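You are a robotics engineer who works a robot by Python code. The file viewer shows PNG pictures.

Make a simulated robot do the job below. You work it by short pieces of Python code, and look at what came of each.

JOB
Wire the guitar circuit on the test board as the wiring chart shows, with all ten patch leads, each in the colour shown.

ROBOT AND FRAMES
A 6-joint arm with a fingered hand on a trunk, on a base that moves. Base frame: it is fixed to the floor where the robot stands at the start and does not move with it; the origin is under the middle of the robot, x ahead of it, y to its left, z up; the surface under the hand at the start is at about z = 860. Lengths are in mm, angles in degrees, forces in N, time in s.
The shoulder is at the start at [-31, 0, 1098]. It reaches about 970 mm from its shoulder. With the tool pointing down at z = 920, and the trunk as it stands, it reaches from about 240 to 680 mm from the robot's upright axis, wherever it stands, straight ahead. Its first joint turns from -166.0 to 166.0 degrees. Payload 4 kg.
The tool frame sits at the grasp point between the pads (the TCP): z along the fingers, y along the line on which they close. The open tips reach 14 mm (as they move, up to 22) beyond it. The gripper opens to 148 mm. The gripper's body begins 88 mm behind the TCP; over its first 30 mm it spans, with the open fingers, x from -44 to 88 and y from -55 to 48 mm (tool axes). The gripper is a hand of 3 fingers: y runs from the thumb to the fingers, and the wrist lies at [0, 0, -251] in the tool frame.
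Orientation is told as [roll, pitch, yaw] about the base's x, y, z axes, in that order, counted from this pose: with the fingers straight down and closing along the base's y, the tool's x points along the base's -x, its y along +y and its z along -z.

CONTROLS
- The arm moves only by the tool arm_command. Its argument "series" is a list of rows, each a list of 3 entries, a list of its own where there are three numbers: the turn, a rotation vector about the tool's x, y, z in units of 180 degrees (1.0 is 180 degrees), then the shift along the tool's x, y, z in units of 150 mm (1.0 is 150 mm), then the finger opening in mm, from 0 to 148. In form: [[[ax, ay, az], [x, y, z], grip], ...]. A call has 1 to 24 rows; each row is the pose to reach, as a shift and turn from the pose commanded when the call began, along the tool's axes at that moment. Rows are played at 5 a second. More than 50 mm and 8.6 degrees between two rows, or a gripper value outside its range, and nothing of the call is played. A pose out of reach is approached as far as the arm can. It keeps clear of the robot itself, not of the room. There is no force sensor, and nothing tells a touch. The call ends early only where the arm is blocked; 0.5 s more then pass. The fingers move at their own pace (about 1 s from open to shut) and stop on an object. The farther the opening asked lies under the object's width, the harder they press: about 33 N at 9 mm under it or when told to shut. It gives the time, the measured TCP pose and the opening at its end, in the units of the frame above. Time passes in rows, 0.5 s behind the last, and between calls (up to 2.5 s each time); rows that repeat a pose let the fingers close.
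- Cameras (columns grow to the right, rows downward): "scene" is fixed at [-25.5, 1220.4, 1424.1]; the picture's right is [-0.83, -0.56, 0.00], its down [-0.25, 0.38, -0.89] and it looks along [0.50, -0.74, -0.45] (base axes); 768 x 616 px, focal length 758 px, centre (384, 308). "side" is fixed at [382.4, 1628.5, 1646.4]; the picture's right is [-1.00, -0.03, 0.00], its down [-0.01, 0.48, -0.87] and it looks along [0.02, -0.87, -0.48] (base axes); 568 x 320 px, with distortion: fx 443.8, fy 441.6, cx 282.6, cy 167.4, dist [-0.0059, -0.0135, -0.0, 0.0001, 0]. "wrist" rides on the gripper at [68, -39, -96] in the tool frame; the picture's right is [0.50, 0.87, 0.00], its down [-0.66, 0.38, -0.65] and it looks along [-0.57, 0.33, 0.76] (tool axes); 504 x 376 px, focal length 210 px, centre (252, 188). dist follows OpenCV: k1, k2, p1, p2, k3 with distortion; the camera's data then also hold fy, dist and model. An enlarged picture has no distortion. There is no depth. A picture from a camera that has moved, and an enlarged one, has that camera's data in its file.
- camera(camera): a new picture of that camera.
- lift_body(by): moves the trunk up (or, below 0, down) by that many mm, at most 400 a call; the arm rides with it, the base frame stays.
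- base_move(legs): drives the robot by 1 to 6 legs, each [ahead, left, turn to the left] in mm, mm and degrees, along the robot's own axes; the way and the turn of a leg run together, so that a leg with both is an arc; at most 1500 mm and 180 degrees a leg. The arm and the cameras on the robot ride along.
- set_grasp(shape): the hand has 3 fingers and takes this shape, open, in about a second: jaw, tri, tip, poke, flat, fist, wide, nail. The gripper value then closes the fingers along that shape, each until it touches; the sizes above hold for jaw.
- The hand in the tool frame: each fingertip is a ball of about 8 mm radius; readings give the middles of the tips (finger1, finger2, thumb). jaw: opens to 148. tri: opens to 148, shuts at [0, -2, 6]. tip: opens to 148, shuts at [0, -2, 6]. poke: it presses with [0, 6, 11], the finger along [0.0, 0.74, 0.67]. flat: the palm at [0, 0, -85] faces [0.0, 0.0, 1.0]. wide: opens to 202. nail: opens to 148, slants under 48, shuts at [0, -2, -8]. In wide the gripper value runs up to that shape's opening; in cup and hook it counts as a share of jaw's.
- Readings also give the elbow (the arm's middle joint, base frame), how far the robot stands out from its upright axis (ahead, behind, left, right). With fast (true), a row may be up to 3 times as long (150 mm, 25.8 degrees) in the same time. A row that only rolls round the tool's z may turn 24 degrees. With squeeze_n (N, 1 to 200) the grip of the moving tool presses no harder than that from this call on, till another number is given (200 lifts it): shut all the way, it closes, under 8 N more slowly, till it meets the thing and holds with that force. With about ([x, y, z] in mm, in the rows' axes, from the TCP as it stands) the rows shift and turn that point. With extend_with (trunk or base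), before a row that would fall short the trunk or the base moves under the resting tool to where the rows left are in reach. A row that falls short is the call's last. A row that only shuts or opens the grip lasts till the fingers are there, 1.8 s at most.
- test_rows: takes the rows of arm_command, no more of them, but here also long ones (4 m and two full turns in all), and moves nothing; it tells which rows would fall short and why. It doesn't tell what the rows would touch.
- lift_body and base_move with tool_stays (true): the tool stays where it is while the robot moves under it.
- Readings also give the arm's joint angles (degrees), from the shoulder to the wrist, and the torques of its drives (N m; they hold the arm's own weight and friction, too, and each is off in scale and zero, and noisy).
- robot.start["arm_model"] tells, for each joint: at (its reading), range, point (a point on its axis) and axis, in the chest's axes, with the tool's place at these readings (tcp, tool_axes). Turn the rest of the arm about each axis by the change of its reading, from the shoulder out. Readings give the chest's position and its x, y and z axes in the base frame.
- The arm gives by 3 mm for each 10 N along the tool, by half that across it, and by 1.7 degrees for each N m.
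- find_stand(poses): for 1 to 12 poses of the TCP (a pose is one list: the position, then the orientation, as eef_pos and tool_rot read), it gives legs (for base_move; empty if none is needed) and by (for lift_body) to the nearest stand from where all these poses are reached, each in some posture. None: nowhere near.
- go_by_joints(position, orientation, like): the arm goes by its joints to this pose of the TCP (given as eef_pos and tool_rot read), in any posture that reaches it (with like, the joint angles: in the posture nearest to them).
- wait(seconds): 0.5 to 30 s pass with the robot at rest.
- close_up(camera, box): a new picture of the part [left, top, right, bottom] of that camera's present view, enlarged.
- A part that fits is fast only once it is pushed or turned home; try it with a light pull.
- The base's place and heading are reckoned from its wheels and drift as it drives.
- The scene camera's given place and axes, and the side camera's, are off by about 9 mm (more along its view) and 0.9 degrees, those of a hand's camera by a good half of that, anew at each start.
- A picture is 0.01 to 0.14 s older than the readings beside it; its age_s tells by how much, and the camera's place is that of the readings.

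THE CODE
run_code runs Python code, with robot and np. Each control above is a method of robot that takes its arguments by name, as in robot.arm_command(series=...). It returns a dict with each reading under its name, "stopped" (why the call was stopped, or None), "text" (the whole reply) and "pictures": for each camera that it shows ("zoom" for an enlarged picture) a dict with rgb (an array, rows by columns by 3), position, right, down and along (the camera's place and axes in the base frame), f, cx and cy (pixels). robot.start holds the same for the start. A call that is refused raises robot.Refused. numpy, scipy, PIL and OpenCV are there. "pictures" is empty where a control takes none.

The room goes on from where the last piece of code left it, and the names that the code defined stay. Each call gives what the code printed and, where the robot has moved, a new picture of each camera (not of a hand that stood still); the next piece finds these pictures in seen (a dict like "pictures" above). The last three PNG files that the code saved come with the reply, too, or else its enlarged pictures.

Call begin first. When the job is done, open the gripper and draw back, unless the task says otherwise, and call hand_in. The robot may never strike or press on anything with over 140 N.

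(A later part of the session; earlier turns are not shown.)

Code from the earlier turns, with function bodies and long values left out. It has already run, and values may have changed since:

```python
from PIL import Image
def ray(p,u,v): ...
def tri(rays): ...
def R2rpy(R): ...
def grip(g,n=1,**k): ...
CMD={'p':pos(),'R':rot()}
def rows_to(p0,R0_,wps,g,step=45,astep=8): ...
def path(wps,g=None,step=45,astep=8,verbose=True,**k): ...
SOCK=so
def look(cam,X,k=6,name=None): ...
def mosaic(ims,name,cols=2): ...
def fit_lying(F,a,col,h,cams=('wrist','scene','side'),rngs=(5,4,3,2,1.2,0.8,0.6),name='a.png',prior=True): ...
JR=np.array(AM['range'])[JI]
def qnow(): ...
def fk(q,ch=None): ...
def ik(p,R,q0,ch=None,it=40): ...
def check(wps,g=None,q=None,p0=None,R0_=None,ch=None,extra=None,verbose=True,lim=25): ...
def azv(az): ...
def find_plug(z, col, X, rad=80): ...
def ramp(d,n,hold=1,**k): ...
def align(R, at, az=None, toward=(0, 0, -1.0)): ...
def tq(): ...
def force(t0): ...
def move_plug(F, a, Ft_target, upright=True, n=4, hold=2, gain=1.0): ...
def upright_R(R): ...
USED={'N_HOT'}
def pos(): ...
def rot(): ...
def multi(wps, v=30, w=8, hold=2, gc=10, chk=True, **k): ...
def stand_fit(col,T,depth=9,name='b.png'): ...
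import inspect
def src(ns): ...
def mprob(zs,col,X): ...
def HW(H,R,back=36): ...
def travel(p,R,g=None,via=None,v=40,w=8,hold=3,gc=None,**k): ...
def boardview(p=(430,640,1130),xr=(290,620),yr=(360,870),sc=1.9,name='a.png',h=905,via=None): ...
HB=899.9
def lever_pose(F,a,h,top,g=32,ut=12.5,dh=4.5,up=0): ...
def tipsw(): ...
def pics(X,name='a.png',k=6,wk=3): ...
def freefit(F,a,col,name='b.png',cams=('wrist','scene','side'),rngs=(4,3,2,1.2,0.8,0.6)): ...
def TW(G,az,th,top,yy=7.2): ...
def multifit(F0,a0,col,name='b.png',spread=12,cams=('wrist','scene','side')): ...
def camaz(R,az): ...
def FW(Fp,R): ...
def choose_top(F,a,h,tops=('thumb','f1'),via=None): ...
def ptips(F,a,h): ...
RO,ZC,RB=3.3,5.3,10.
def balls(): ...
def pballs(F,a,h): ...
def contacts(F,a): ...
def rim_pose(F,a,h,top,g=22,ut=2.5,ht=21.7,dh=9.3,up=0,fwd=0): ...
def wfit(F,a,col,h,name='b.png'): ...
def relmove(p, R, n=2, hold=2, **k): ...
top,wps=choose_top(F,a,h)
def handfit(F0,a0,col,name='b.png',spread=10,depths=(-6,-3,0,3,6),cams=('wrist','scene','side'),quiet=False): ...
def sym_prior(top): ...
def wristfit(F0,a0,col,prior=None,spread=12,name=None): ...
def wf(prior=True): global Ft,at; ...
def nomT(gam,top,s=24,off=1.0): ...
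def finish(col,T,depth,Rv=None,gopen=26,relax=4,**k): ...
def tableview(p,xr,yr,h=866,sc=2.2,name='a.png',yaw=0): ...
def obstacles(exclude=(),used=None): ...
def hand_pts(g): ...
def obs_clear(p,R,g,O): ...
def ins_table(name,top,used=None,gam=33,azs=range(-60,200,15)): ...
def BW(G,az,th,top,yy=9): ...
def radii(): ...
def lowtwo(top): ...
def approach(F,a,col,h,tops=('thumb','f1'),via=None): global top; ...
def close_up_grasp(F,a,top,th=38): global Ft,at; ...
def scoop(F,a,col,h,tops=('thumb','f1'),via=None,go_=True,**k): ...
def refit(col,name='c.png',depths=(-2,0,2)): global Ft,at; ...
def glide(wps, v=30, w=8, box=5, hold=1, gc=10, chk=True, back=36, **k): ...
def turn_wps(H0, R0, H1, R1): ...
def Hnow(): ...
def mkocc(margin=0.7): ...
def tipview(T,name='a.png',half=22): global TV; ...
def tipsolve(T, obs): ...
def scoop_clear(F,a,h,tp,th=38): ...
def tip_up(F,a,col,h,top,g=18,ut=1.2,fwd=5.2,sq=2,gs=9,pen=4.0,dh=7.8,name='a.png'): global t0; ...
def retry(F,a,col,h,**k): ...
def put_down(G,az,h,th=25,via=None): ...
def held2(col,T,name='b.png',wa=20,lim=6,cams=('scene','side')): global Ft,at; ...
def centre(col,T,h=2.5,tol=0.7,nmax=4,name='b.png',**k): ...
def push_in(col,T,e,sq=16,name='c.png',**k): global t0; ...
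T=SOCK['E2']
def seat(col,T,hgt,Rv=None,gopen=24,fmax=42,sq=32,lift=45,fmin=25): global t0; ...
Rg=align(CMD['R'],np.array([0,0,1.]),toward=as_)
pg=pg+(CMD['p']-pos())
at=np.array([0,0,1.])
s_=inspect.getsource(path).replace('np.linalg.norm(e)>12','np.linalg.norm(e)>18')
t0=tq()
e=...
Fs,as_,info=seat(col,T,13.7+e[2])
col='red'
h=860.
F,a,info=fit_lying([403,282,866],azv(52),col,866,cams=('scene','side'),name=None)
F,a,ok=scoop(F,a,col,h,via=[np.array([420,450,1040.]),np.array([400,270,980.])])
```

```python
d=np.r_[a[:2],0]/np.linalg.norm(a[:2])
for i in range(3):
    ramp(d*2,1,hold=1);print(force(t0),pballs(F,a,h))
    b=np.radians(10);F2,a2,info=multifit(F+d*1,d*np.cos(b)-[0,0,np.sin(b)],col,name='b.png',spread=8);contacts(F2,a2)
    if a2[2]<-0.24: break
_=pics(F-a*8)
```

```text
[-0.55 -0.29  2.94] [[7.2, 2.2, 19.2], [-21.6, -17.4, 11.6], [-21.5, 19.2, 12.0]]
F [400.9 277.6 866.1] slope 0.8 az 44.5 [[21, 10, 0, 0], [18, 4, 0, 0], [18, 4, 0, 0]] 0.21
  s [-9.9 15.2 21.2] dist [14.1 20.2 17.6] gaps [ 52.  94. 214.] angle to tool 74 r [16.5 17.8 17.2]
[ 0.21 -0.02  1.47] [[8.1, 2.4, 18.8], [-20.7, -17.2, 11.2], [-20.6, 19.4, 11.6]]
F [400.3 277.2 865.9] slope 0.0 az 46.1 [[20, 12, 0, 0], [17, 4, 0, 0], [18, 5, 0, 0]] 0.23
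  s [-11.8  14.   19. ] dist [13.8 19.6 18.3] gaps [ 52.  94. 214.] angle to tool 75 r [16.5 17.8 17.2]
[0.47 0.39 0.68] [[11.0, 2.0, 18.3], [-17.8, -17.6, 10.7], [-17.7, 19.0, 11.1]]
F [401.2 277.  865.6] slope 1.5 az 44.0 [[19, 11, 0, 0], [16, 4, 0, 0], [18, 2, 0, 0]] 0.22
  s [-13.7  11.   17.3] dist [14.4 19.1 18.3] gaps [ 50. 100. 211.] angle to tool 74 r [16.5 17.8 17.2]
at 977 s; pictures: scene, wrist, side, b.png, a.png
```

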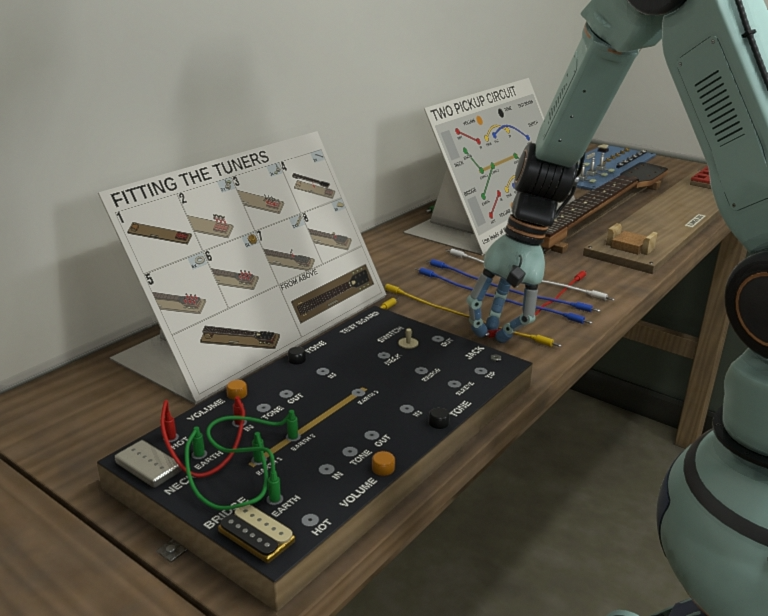

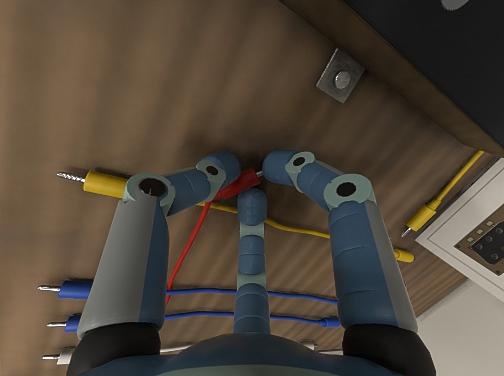

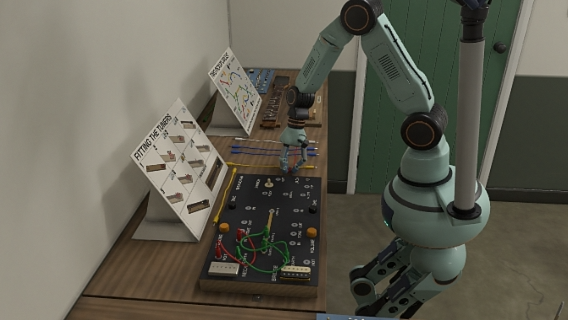

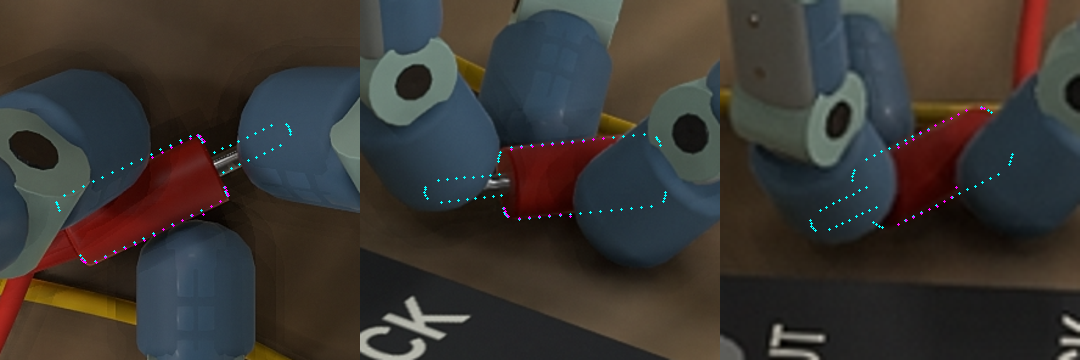

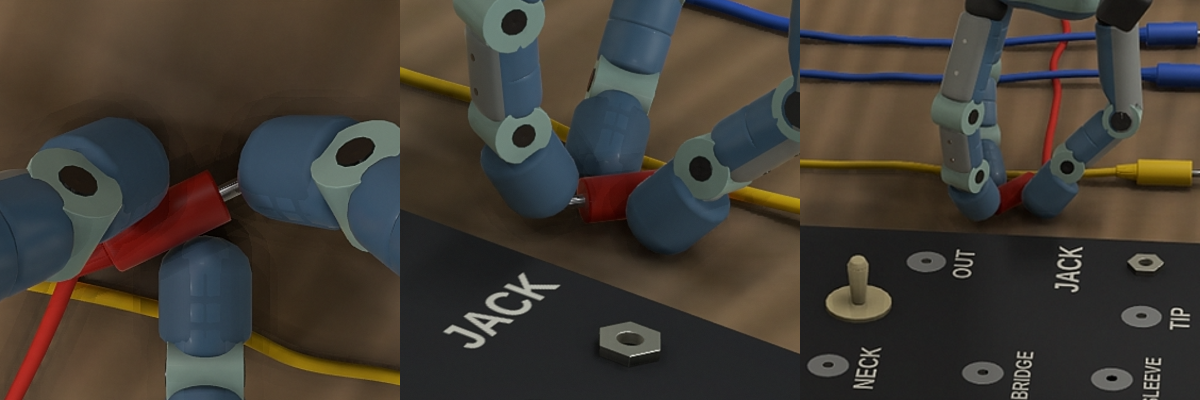

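```python
grip(24,1,squeeze_n=200);ramp([0,0,50],2,hold=0,g=40)
F,a,ok=scoop(F2*[1,1,0]+[0,0,866],azv(44.5),col,h,tops=('thumb',),via=[])
if ok:
    refit(col);ramp([0,0,15],1,hold=0)
    put_down(np.array([440,192.]),35,h)
    look('scene',np.array([430,200,870.]),4,'a.png')
```

```text
top thumb [ 29.  19. 127.  45.  29.  68.]
fit F [401.72 276.61 866.  ] a [ 0.74  0.67 -0.  ] [[28, 16, 0, 0]] 0.1
fit F [401.24 277.57 866.  ] a [ 0.74  0.68 -0.  ] [[10, 4, 0, 0]] 0.06
[ 0.22  0.3  16.69] [[-28.7, -15.6, 9.6], [-29.1, 19.3, 10.2], [0.2, 1.8, 17.9]]
[-0.42 -0.92 11.3 ] [[-23.9, -16.2, 10.2], [-24.3, 18.7, 10.8], [1.1, 0.7, 18.6]]
F [401.4 276.6 865.8] slope 0.9 az 41.7 [[14, 3, 0, 0], [18, 4, 0, 0], [18, 7, 0, 0]] 0.26
  s [23.5 24.3 -1.2] dist [17.2 18.8 12.8] gaps [ 73.  79. 208.] angle to tool 74 r [16.3 16.9 13.6]
did not tip
at 986 s; pictures: scene, wrist, side, a.png
```

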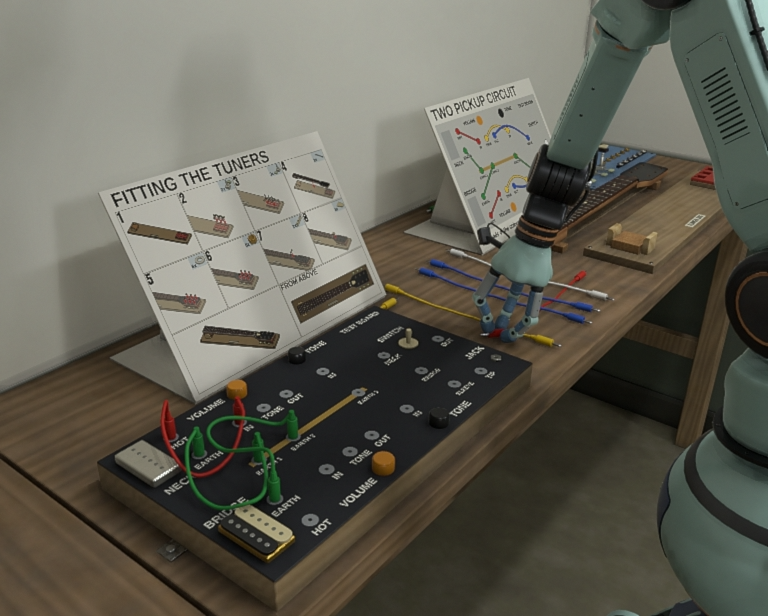

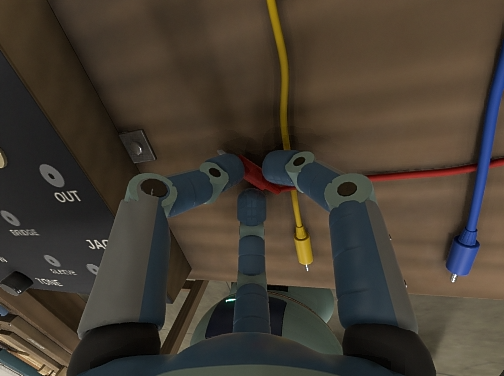

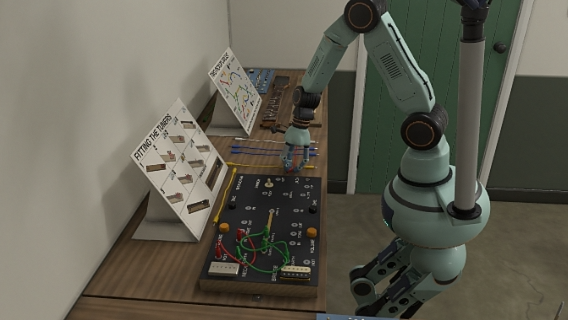

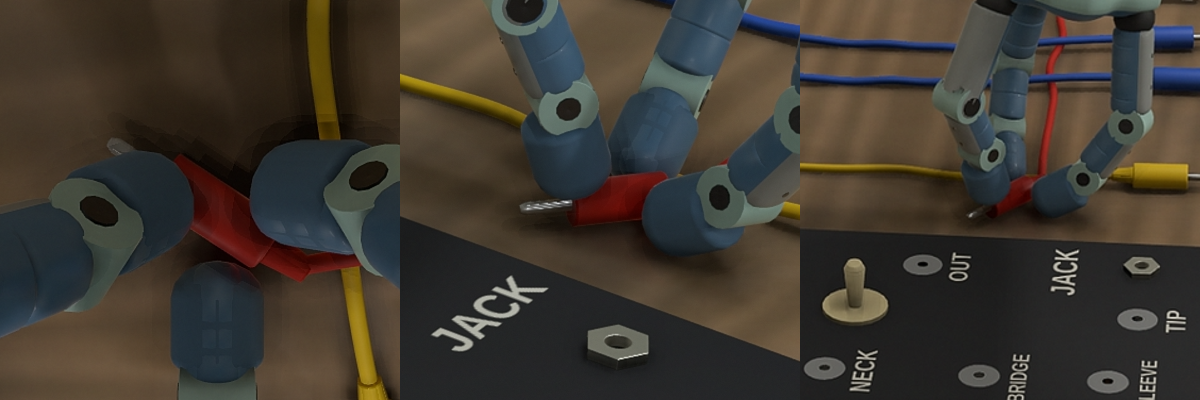

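```python
def slope(a): return -np.degrees(np.arcsin(a[2]))
def tip_up(F,a,col,h,top,g=18,ut=1.2,sq=2.6,gs=11,dh=7.8,name='a.png'):
    global t0
    kw=dict(g=g,ut=ut,ht=20.3,dh=dh);it={'f1':0,'f2':1,'thumb':2}[top]
    relmove(*rim_pose(F,a,h,top,up=11,**kw),n=3,g=g,squeeze_n=200)
    F1,a1,info=fit_lying(F,a,col,h+6,cams=['wrist'],name=None)
    if np.sum(info['n'])>=13 and np.linalg.norm(F1-F)<4: F=F+(F1-F)*(1 if np.sum(info['n'])>=20 else .6)
    t0=tq();relmove(*rim_pose(F,a,h,top,up=-1.0,**kw),hold=1)
    for i in range(4):
        f=force(t0)[2]
        if f>3.5: break
        ramp([0,0,-1.3],1,hold=0)
    print(' pressed %.1f'%f,pballs(F,a,h));d=np.r_[a[:2],0]/np.linalg.norm(a[:2]);b=np.radians(12)
    for i in range(4):
        ramp(d*(3.9 if i==0 else 1.3)+[0,0,-0.5 if i==0 else 0],2 if i==0 else 1,hold=0)
        F2,a2,info=multifit(F+d*1.5,d*np.cos(b)-[0,0,np.sin(b)],col,name=None,spread=7);s,gp=contacts(F2,a2)
        if slope(a2)>13 or s[it]<-4.5: break
    i1=pics(F-a*8,None)
    if slope(a2)<11: mosaic(i1,name,3);return F2,a2,'slipped' if s[it]<-4.5 else 'stuck'
    f=force(t0)[2];print(' tipped, force %.1f'%f)
    if f<7: ramp([0,0,-1.2],1,hold=0)
    grip(gs,1,squeeze_n=sq);print(' closed %.1f'%force(t0)[2],pballs(F,a,h))
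    F2,a2,info=freefit(F2,a2,col,name='c.png',rngs=(3,2,1.2,.8,.6));s,gp=contacts(F2,a2);i2=pics(F-a*8,None);mosaic(i1+i2,name,3)
    if gp.max()>186 and slope(a2)<15: return F2,a2,'sank'
    return F2,a2,'ok'
def flat(F,a,h):
    d=np.r_[a[:2],0]/np.linalg.norm(a[:2]);return np.r_[F[:2],h+6],d
def refind(F,a,col,h):
    F,a=flat(F,a,h);p,R=rim_pose(F,a,h,top,up=35);multi([(CMD['p']+[0,0,15],CMD['R']),(p,R)],g=36,hold=2,chk=False,verbose=False,squeeze_n=200)
    F1,a1,info=fit_lying(F,a,col,h+6,cams=['wrist'],name=None,rngs=(8,6,4,3,2,1.2,.8,.6))
    return F1,a1,np.sum(info['n'])>=30 and info['rms']<0.25
def scoop(F,a,col,h,tops=('thumb',),via=None,go_=True,tries=3,ut=1.2,**k):
    if go_: F,a=approach(F,a,col,h,tops,via)
    for n in range(tries):
        F2,a2,st=tip_up(F,a,col,h,top,ut=ut,**k);print('try',n,st)
        if st=='ok':
            close_up_grasp(F,a,top);r=radii();two=np.delete(r,{'f1':0,'f2':1,'thumb':2}[top])
            if two.mean()>9.8: refit(col);return F,a,True
            print('empty');F2,a2=F,a
        ut+={'stuck':0.9,'slipped':-0.8,'sank':-0.6}.get(st,0)
        if st=='stuck': ramp(-flat(F,a,h)[1]*3+[0,0,1],1,hold=0)
        grip(22,1,squeeze_n=200);F,a,ok=refind(F2,a2,col,h)
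        if not ok or (h>880 and scoop_clear(F,a,h,top)<3): print('stop: plug not found or no room');break
    return F,a,False
ramp(-d*3+[0,0,1],1,hold=0);grip(22,1,squeeze_n=200);F,a,ok=refind(F,a,col,h)
F,a,ok=scoop(F,a,col,h,go_=False)
if ok:
    ramp([0,0,15],1,hold=0);put_down(np.array([440,192.]),35,h)
    look('scene',np.array([430,200,870.]),4,'b.png')
```

```text
fit F [402.53 277.61 866.  ] a [ 0.79  0.61 -0.  ] [[28, 16, 0, 0]] 0.1
fit F [402.92 277.37 866.  ] a [ 0.79  0.61 -0.  ] [[18, 6, 0, 0]] 0.07
 pressed 3.7 [[-28.8, -18.0, 12.0], [-27.3, 17.3, 12.0], [1.5, -0.4, 20.6]]
F [403.5 278.4 865.5] slope 7.2 az 40.8 [[20, 6, 0, 0], [19, 7, 0, 0], [19, 8, 0, 0]] 0.18
  s [28.8 25.4 -1.1] dist [16.2 19.1 13.7] gaps [ 86.  85. 189.] angle to tool 68 r [17.3 16.8 17.3]
F [404.2 279.3 865. ] slope 17.6 az 38.8 [[22, 8, 0, 0], [19, 7, 0, 0], [18, 8, 0, 0]] 0.22
  s [27.2 25.   0.6] dist [16.8 18.8 14.9] gaps [101. 165.  94.] angle to tool 57 r [17.3 16.8 17.3]
 tipped, force 3.8
 closed 6.3 [[-23.2, -16.3, 10.3], [-22.8, 15.1, 12.2], [5.3, -0.0, 19.4]]
F [404.1 278.8 865. ] slope 17.0 az 39.4 [[17, 4, 0, 0], [16, 7, 0, 0], [16, 8, 0, 0]] 0.26
  s [26.  25.2  0.9] dist [16.1 15.5 14.8] gaps [ 96. 171.  93.] angle to tool 58 r [15.4 14.3 17. ]
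try 0 ok
tilted [13.5 14.7 15.7] [ 1.81 -1.73 -2.22]
g7 [13.2 12.3 12.6]
lifted [10.9 11.1 10.2]
g4 [12.  11.8 10.3]
F [408.2 280.5 885.1] slope 14.4 az 39.0 [[11, 7, 0, 0], [13, 12, 0, 0], [13, 10, 0, 0]] 0.15
  s [23.7 23.7 13.4] dist [14.1 13.9 14.9] gaps [101. 158. 101.] angle to tool 38 r [12.  11.8 10.3]
at 1004 s; pictures: scene, wrist, side, a.png, c.png, b.png
```

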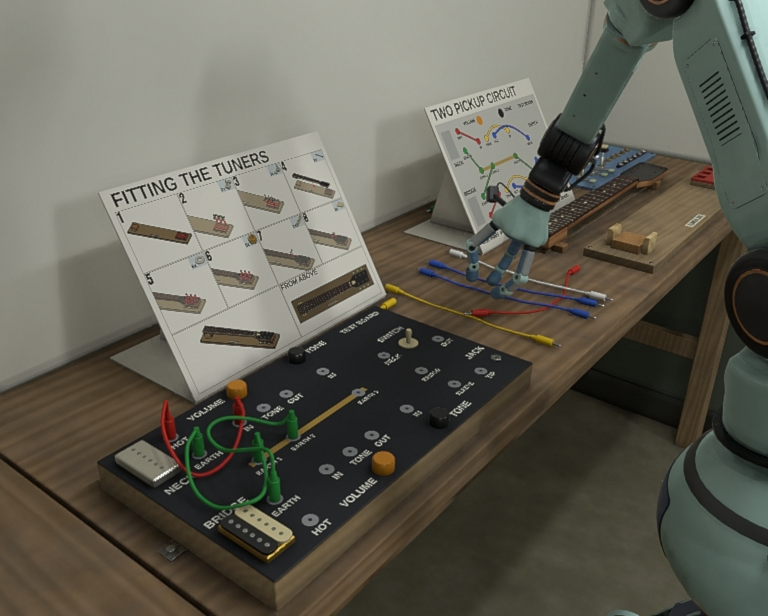

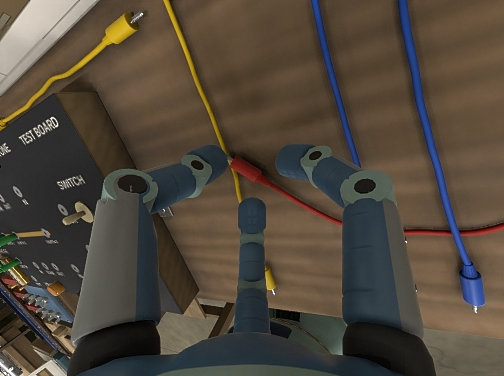

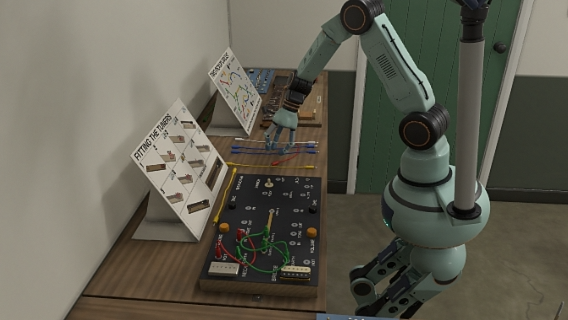

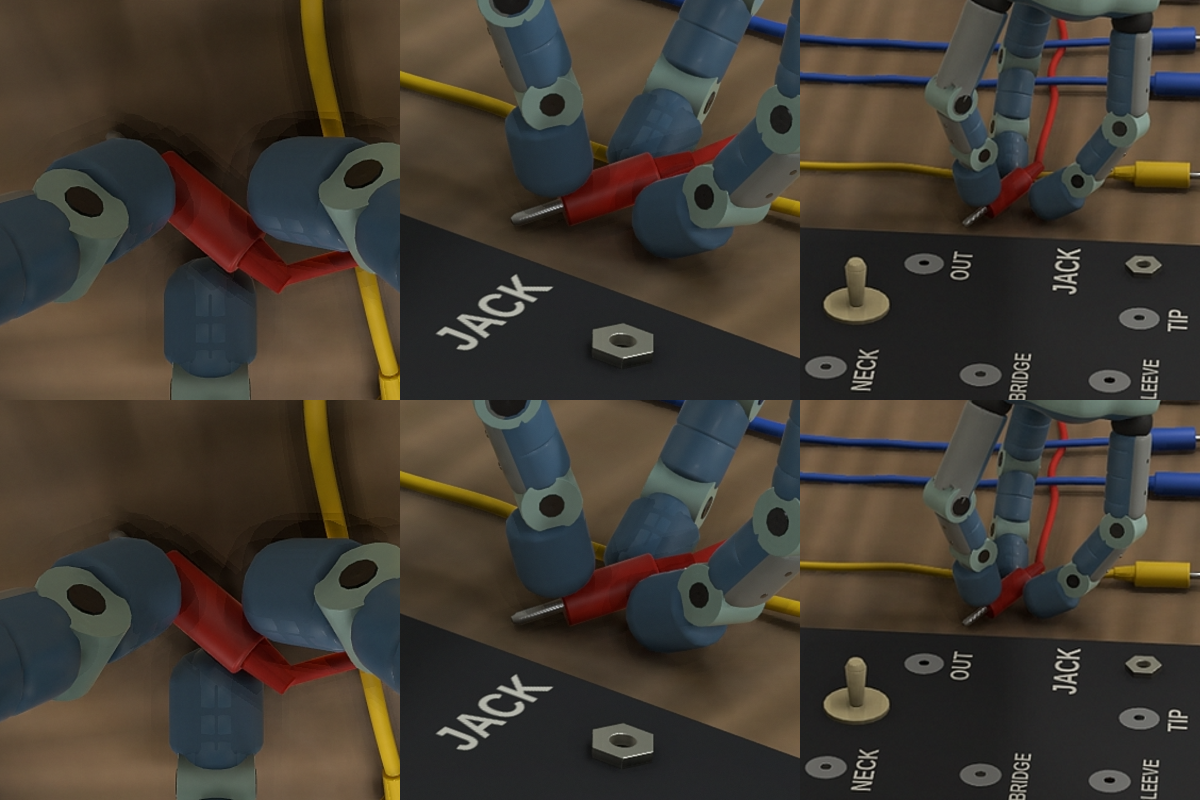

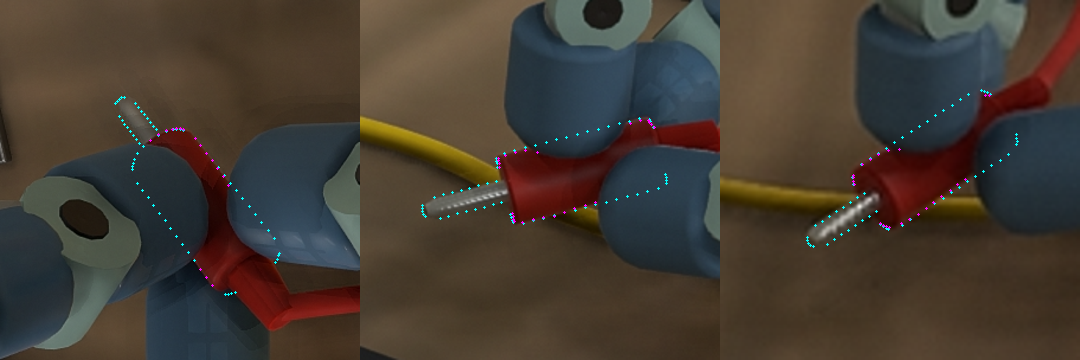

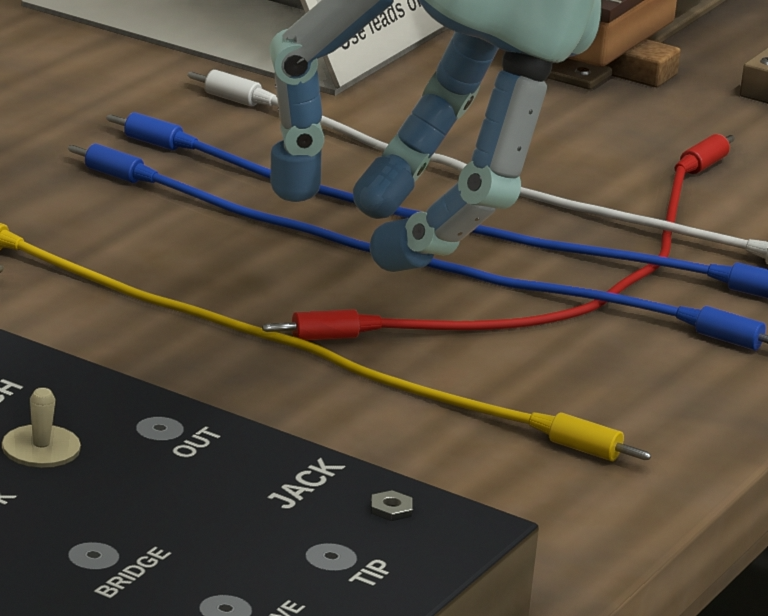

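```python
ramp([0,0,40],1,hold=0)
col='yellow';h=860.
F,a,info=fit_lying([307,246,866],azv(177),col,866,cams=('scene','side'),name=None)
F,a,ok=scoop(F,a,col,h)
```

```text
fit F [307.23 246.68 865.97] a [-1.    0.04  0.  ] [[28, 16, 0, 0], [28, 10, 0, 0]] 0.13
top thumb [ 22.  23. 118.  -3.  46. -17.]
fit F [307.49 246.85 866.01] a [-1.    0.04 -0.  ] [[28, 16, 0, 0]] 0.11
fit F [306.56 246.46 866.  ] a [-1.    0.03 -0.  ] [[12, 7, 0, 0]] 0.06
 pressed 7.6 [[-26.1, -18.9, 11.9], [-26.2, 17.2, 10.7], [2.8, -1.0, 19.7]]
F [305.3 246.8 864.8] slope 16.9 az 177.3 [[21, 11, 0, 0], [19, 7, 0, 0], [17, 4, 0, 0]] 0.23
  s [24.5 24.5 -1.4] dist [18.9 17.2 15.8] gaps [ 89. 177.  94.] angle to tool 58 r [16.9 17.3 17.7]
 tipped, force 5.6
 closed 7.7 [[-21.0, -16.7, 12.0], [-20.4, 15.0, 12.3], [5.4, -0.4, 19.9]]
F [305.6 246.3 864.3] slope 17.6 az -178.8 [[13, 4, 0, 0], [16, 7, 0, 0], [12, 4, 0, 0]] 0.19
  s [24.5 22.2  0.8] dist [15.7 16.  16.1] gaps [ 85. 186.  89.] angle to tool 57 r [14.8 14.6 15.3]
try 0 ok
tilted [14.8 14.6 13.8] [-1.5  -0.43 -4.93]
g7 [13.6 12.6 11. ]
lifted [11.9 12.1  8.4]
g4 [12.5 12.1  8.4]
F [305.6 245.5 884.8] slope 13.4 az -178.5 [[5, 7, 0, 0], [13, 11, 0, 0], [9, 8, 0, 0]] 0.18
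  s [25.3 22.8 12.5] dist [11.9 15.3 15.3] gaps [178.  84.  98.] angle to tool 39 r [12.5 12.1  8.4]
at 1018 s; pictures: scene, wrist, side, a.png, b.png, c.png
```

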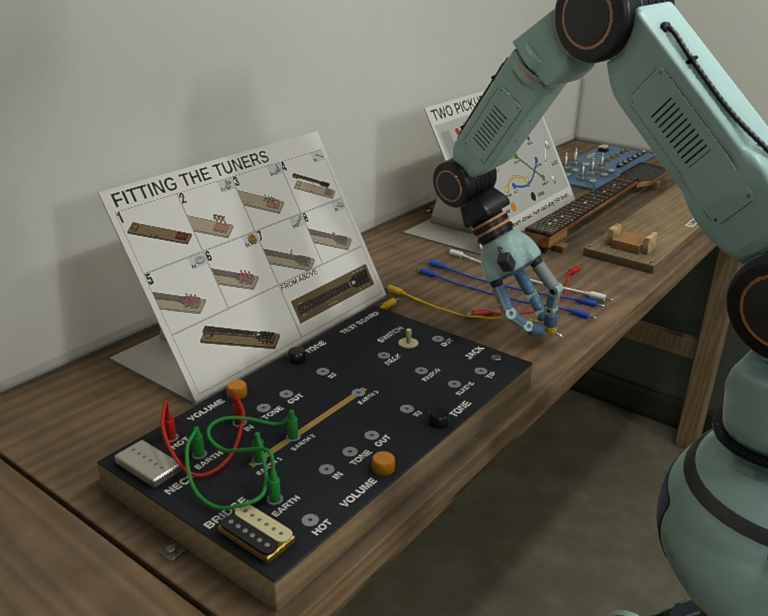

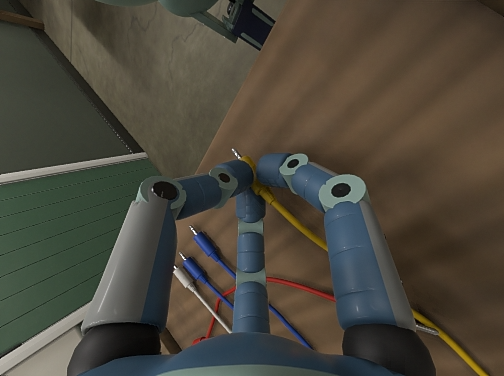

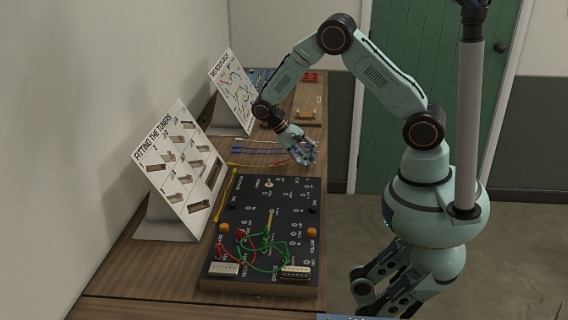

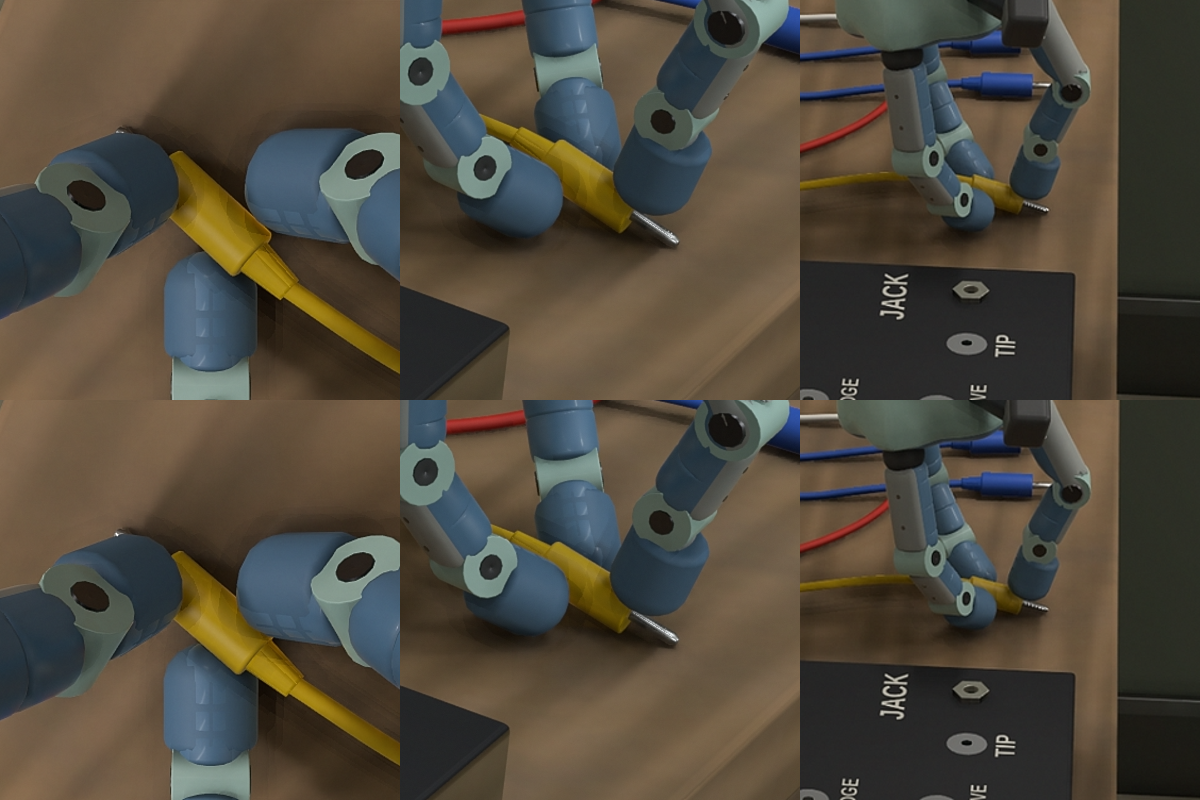

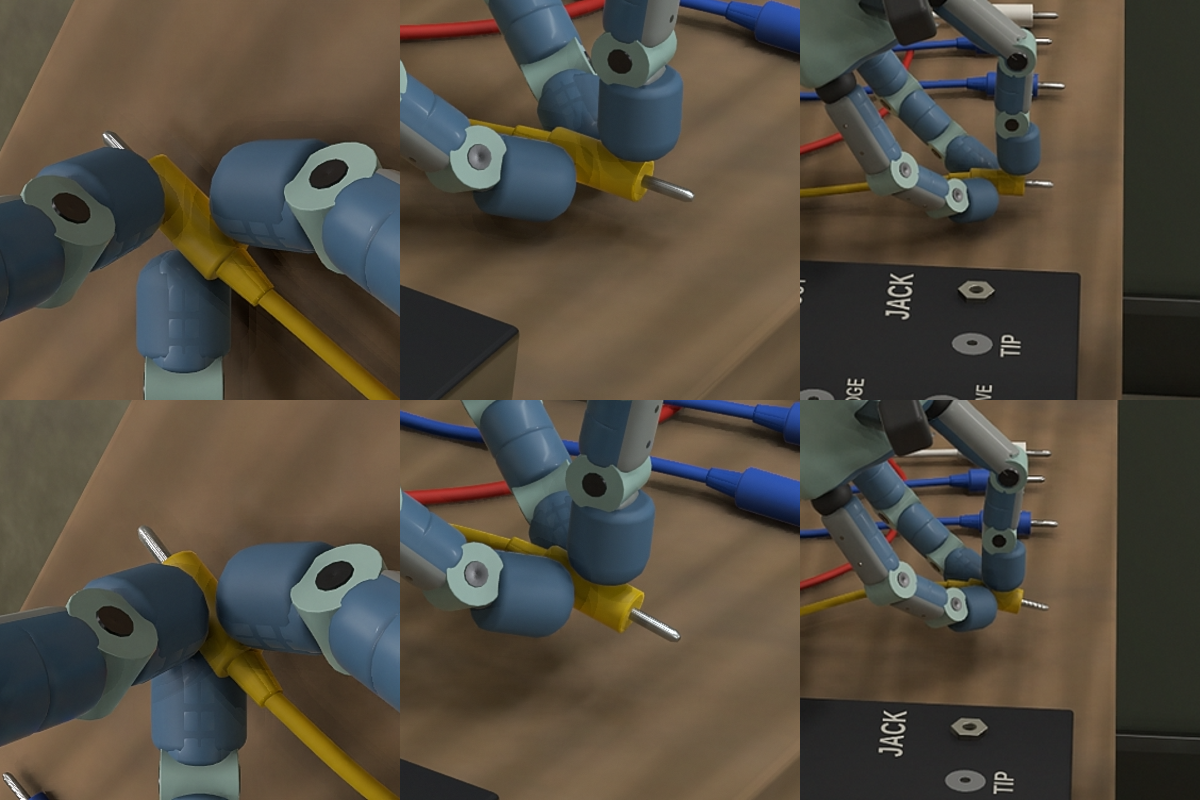

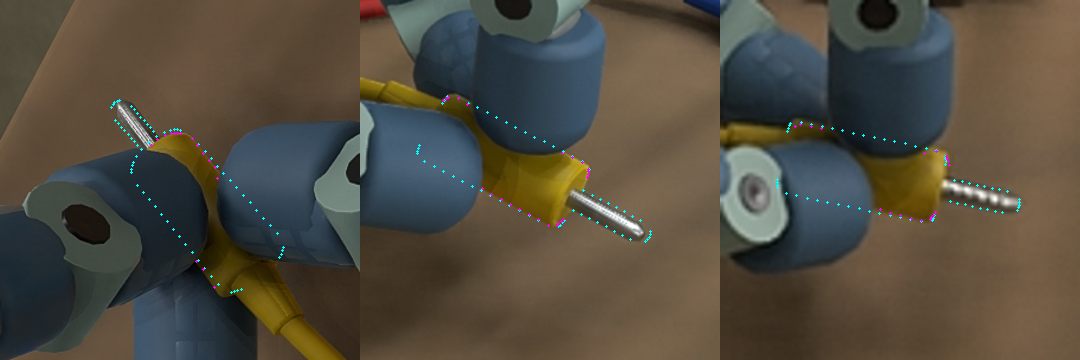

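```python
def hoist(Hs,Q,az,col,zq=1225):
    Rv0=upright_R(rot());Ri=align(rot(),at,az)
    lift=[HW(Hs[0],rot())]+[HW(H,Rv0) for H in Hs[1:]]
    for tw in turn_wps(Hs[-1],Rv0,np.r_[Q[:2],zq],Ri):
        ok,c,q=check(lift+tw,g=10,verbose=False)
        if ok: break
    if not ok: check(lift+tw,g=10);raise RuntimeError('no way')
    glide(lift[:-1],v=22,hold=0,squeeze_n=12);print(radii())
    glide(lift[-1:]+tw,v=30,hold=2);print(radii(),qnow().round(0));refit(col,name=None)
    return hanging(col)
def hanging(col,name='a.png'):
    H=Hnow();zs=[look('scene',H+[0,0,-140],1.9),look('side',H+[0,0,-140],2.2)];best=None
    if name: mosaic([Image.fromarray(zs[0]['rgb']).crop((200,0,560,616)),Image.fromarray(zs[1]['rgb']).crop((170,0,400,320)).resize((443,616))],name)
    try:
        z2=[look(c,H+[0,0,-255],4) for c in('scene','side')];c=tri([ray(q,*find_plug(q,col,H+[0,0,-250],85)) for q in z2])[0];tip=c-[0,0,26.7];print('hanging tip',tip.round(0),'from H',(tip-H).round(0));return tip-H
    except Exception as ex: print('not found',ex)
T=SOCK['NV_TONE']
off=hoist([[385,262,960],[420,280,1090],[430,285,1165],[430,290,1230]],np.array([400,440.]),105,col)
```

```text
[12.5 12.4  9.2]
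[12.5 12.4  9.2] [  17.    6.   90.   35.   98. -117.]
F [ 403.2  439.2 1190.2] slope 80.9 az -90.8 [[6, 0, 0, 0], [18, 13, 0, 0], [16, 7, 0, 0]] 0.2
  s [25.4 24.1 10. ] dist [12.5 15.  15. ] gaps [ 83.  88. 189.] angle to tool 48 r [12.5 12.4  9.2]
hanging tip [410. 491. 976.] from H [   7.   46. -250.]
at 1028 s; pictures: scene, wrist, side, a.png
```

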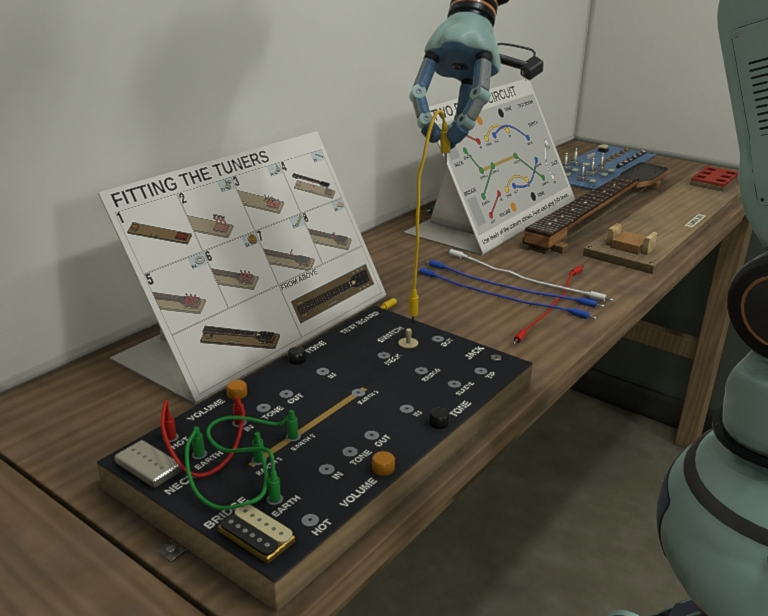

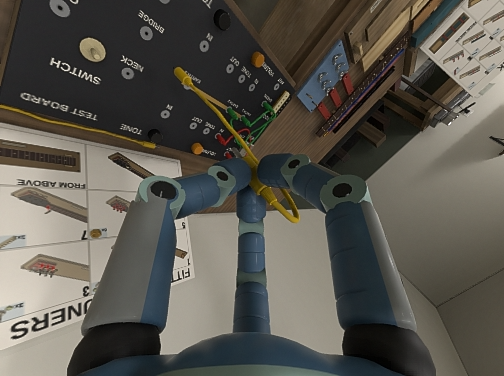

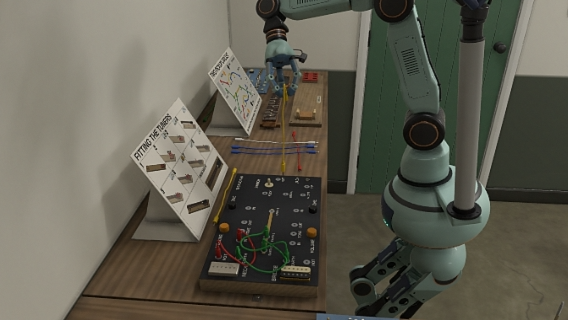

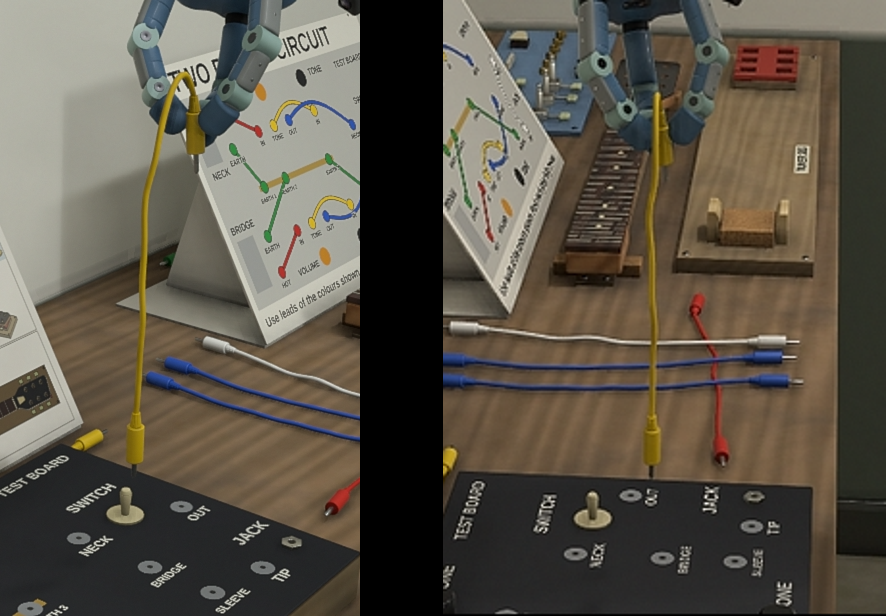

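```python
Ft,at=nomT(40,top,24);R0=CMD['R'].copy();Rv0=upright_R(R0);h=HB
pd,Rd=BW(np.array([378,408,h+40.]),-90,25,top)
wps=[HW([391,654,1215],R0),HW([391,654,1155],R0),HW([391,625,1133],R0),HW([388,560,1100],R0),HW([384,480,1030],Rv0),(pd,Rd)]
print(obs_clear(*BW(np.array([378,408,h+11.]),-90,25,top),36,obstacles()))
glide(wps,v=25,box=4,hold=0);put_down(np.array([378,408.]),-90,h)
ramp([0,0,60],2,hold=0)
im=boardview((420,560,1090),xr=(290,560),yr=(340,760),sc=2,name='a.png')
```

```text
{'N_EARTH': np.float64(312.58307368417377), 'E2': np.float64(214.3308185645957), 'E1': np.float64(265.25151379446146), 'NV_IN': np.float64(254.05213499782207), 'B_EARTH': np.float64(293.99346327517), 'N_HOT': np.float64(331.36872963288357), 'kNV': np.float64(237.10532830325445), 'kNT': np.float64(151.24179352848887), 'kBV': np.float64(199.74514116650494), 'kBT': np.float64(103.08112250724434), 'switch': np.float64(19.127471082839755)}
0 q [-13.   3.  95.  38.  78. -95.] {'j5'} {}
1 q [ -12.    5.  102.   40.   71. -102.]  {}
2 q [  -8.    5.  105.   40.   70. -107.]  {}
3 q [   1.    6.  110.   40.   72. -118.]  {}
4 q [ -9.   2. 117.  -2.  52. -88.]  {}
5 q [-15.  13. 123. -36.  50. -47.]  {}
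Traceback (most recent call last):
  File "code162", line 5, in <module>
    glide(wps,v=25,box=4,hold=0);put_down(np.array([378,408.]),-90,h)
    ~~~~~^^^^^^^^^^^^^^^^^^^^^^^
  File "code136", line 10, in glide
    if not ok or min(vv for kk,vv in c.items() if kk not in('table','board'))<2 or min(c['table'],c['board'])<-8: check(wps,g=gc);raise RuntimeError('check failed')
                                                                                                                                  ^^^^^^^^^^^^^^^^^^^^^^^^^^^^^^^^^^
RuntimeError: check failed
at 1028 s; pictures: none, as the robot has not moved
```

```python
print(JR,qnow());q=qnow()
for a_,b_ in rows_to(pos(),rot(),[wps[0]],10,30,10):
    q,e_=ik(a_,b_,q,None);print(a_.round(0),q.round(0),round(e_,2))
```

```text
[[-164.  164.]
 [ -84.  118.]
 [   2.  147.]
 [-164.  164.]
 [-115.  115.]
 [-172.  172.]] [  17.1    5.5   89.7   35.2   97.8 -117.3]
[ 404.  461. 1211.] [  20.   18.   92.   56.  114. -132.] 0.0
[ 402.  487. 1210.] [  17.   14.   94.   55.  108. -129.] 0.0
[ 401.  514. 1209.] [  13.   11.   96.   53.  103. -126.] 0.01
[ 399.  540. 1207.] [   9.    8.   97.   52.   97. -121.] 0.01
[ 397.  566. 1206.] [   4.    6.   97.   50.   92. -116.] 0.01
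[ 395.  593. 1205.] [  -1.    4.   97.   47.   87. -110.] 0.01
[ 394.  619. 1204.] [  -7.    3.   96.   43.   82. -103.] 0.01
[ 392.  646. 1202.] [-13.   3.  95.  38.  78. -95.] 0.02
at 1028 s; pictures: none, as the robot has not moved
```

```python
print(pos(),CMD['p'],R2rpy(rot()),R2rpy(CMD['R']),R2rpy(wps[0][1])); print(ik(pos(),rot(),qnow(),None)); print(fk(qnow())[0])
```

```text
[ 405.8   434.41 1212.22] [ 402.82  432.82 1210.75] [39.04 11.01 22.18] [-0.57 12.83  4.41] [-0.57 12.83  4.41]
(array([  23.22,   21.61,   89.62,   56.69,  119.41, -134.87]), np.float64(0.012346426050832174))
[ 406.06  433.36 1211.53]
at 1028 s; pictures: none, as the robot has not moved
```

```python
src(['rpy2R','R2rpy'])
R0=np.diag([-1.,1,-1]);print(R2rpy(rot()),R2rpy(CMD['R']),ik(pos(),rot(),qnow(),None),qnow())
import ast,types
used=set()
for n,f in list(globals().items()):
    if isinstance(f,types.FunctionType) and f.__globals__ is globals():
        def walk(c):
            for x in c.co_names: used.add(x)
            for k in c.co_consts:
                if isinstance(k,types.CodeType): walk(k)
        walk(f.__code__)
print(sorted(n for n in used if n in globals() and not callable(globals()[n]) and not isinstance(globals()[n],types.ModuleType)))
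```

```text
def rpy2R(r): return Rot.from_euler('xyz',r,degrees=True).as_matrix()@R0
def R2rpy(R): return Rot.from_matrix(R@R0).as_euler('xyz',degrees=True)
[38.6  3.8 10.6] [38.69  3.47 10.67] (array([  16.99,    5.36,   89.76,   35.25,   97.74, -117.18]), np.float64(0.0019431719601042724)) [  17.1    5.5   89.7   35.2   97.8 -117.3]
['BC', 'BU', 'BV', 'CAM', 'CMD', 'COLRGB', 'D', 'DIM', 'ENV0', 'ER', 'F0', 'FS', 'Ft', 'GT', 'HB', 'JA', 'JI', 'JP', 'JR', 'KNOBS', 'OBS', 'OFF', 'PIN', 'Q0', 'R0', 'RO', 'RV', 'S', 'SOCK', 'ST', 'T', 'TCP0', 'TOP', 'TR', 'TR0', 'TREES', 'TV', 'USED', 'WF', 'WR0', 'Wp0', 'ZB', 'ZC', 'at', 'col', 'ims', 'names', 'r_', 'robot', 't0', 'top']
at 1028 s; pictures: none, as the robot has not moved
```

```python
glide(wps,v=25,box=4,hold=0);put_down(np.array([378,408.]),-90,h)
ramp([0,0,60],2,hold=0)
im=boardview((420,560,1090),xr=(290,560),yr=(340,760),sc=2,name='a.png')
```

```text
at 1043 s; pictures: scene, wrist, side, a.png
```

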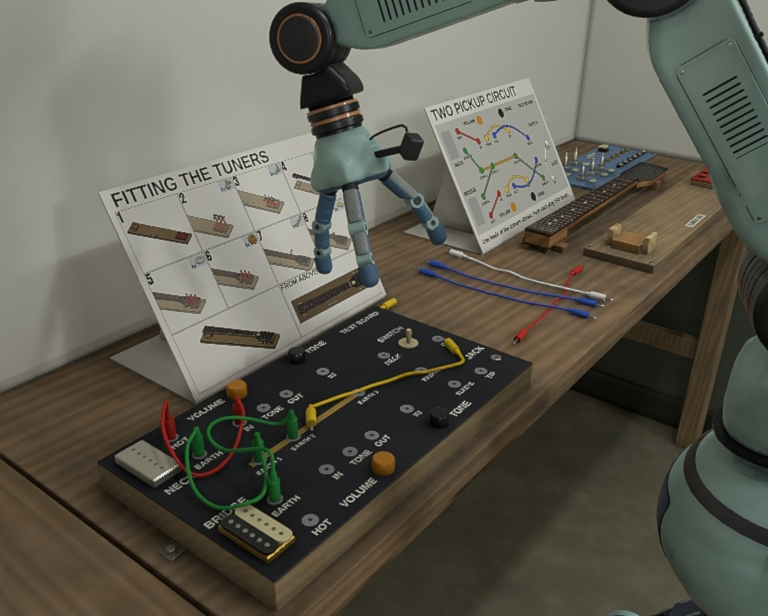

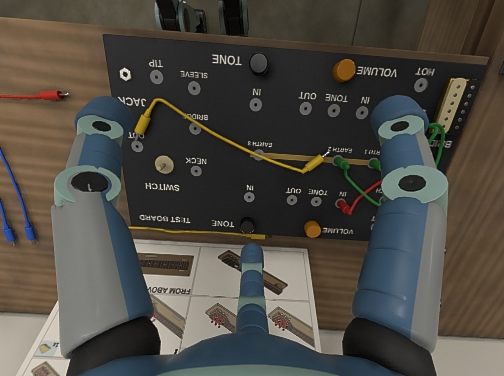

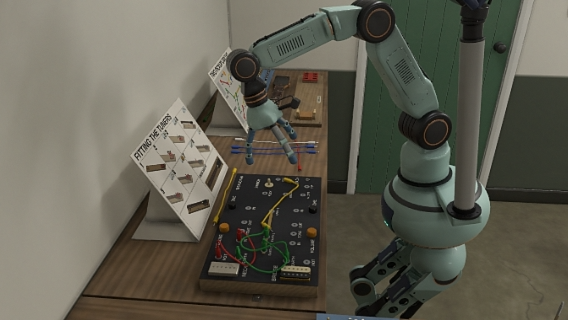

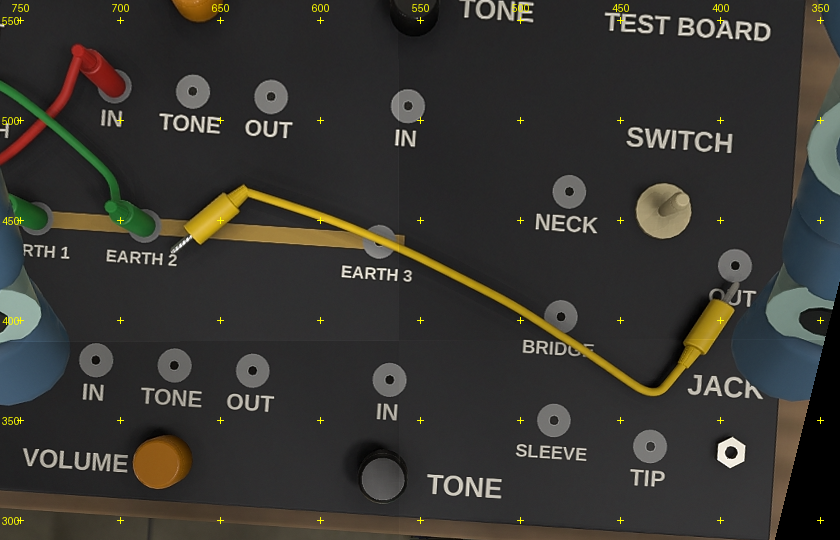

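```python
def quiet_pngs():
    Image.new('RGB',(8,8)).save('a.png');Image.new('RGB',(8,8)).save('b.png')
F,a,info=fit_lying([441,664,h+6],azv(132),col,h+6,name=None)
if scoop_clear(F,a,h,'thumb')>3:
    F,a,ok=scoop(F,a,col,h)
    if ok: quiet_pngs()
```

```text
fit F [442.06 663.58 906.63] a [-0.65  0.76  0.  ] [[27, 14, 0, 0], [28, 14, 0, 0], [16, 14, 0, 0]] 0.37
clear {'E2': 7}
top thumb [-21.  31.  93.  15.  54.  62.]
fit F [441.78 664.72 905.9 ] a [-0.64  0.77  0.  ] [[27, 16, 0, 0]] 0.13
fit F [442.24 662.94 905.9 ] a [-0.63  0.78 -0.  ] [[14, 4, 0, 0]] 0.05
 pressed 4.6 [[-26.1, -20.0, 11.2], [-26.2, 16.1, 11.6], [1.4, -2.1, 20.3]]
F [442.2 663.9 904.5] slope 26.1 az 133.1 [[22, 9, 0, 0], [0, 8, 0, 0], [8, 6, 0, 0]] 0.23
  s [25.9 24.2  2.9] dist [18.8 18.1 15.9] gaps [ 99. 155. 106.] angle to tool 49 r [17.5 17.1 16.4]
 tipped, force 3.4
 closed 6.9 [[-23.0, -15.4, 13.4], [-22.7, 13.2, 12.4], [5.1, -1.8, 19.3]]
F [442.  664.2 904.7] slope 24.4 az 133.5 [[12, 1, 0, 0], [0, 6, 0, 0], [0, 4, 0, 0]] 0.08
  s [25.8 23.3  1.8] dist [13.6 15.2 15.3] gaps [ 92. 163. 105.] angle to tool 51 r [13.1 14.  16.4]
try 0 ok
tilted [14.9 15.  13.8] [ 1.08  0.42 -2.09]
g7 [13.3 14.  10.7]
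lifted [12.3 12.   8.4]
g4 [12.3 12.   8.4]
F [443.3 666.  923.6] slope 13.6 az 128.7 [[5, 7, 0, 0], [14, 8, 0, 0], [14, 8, 0, 0]] 0.26
  s [24.  23.7 12. ] dist [14.4 12.9 14.6] gaps [ 88. 178.  94.] angle to tool 39 r [12.3 12.   8.4]
at 1056 s; pictures: scene, wrist, side, c.png, a.png, b.png
```

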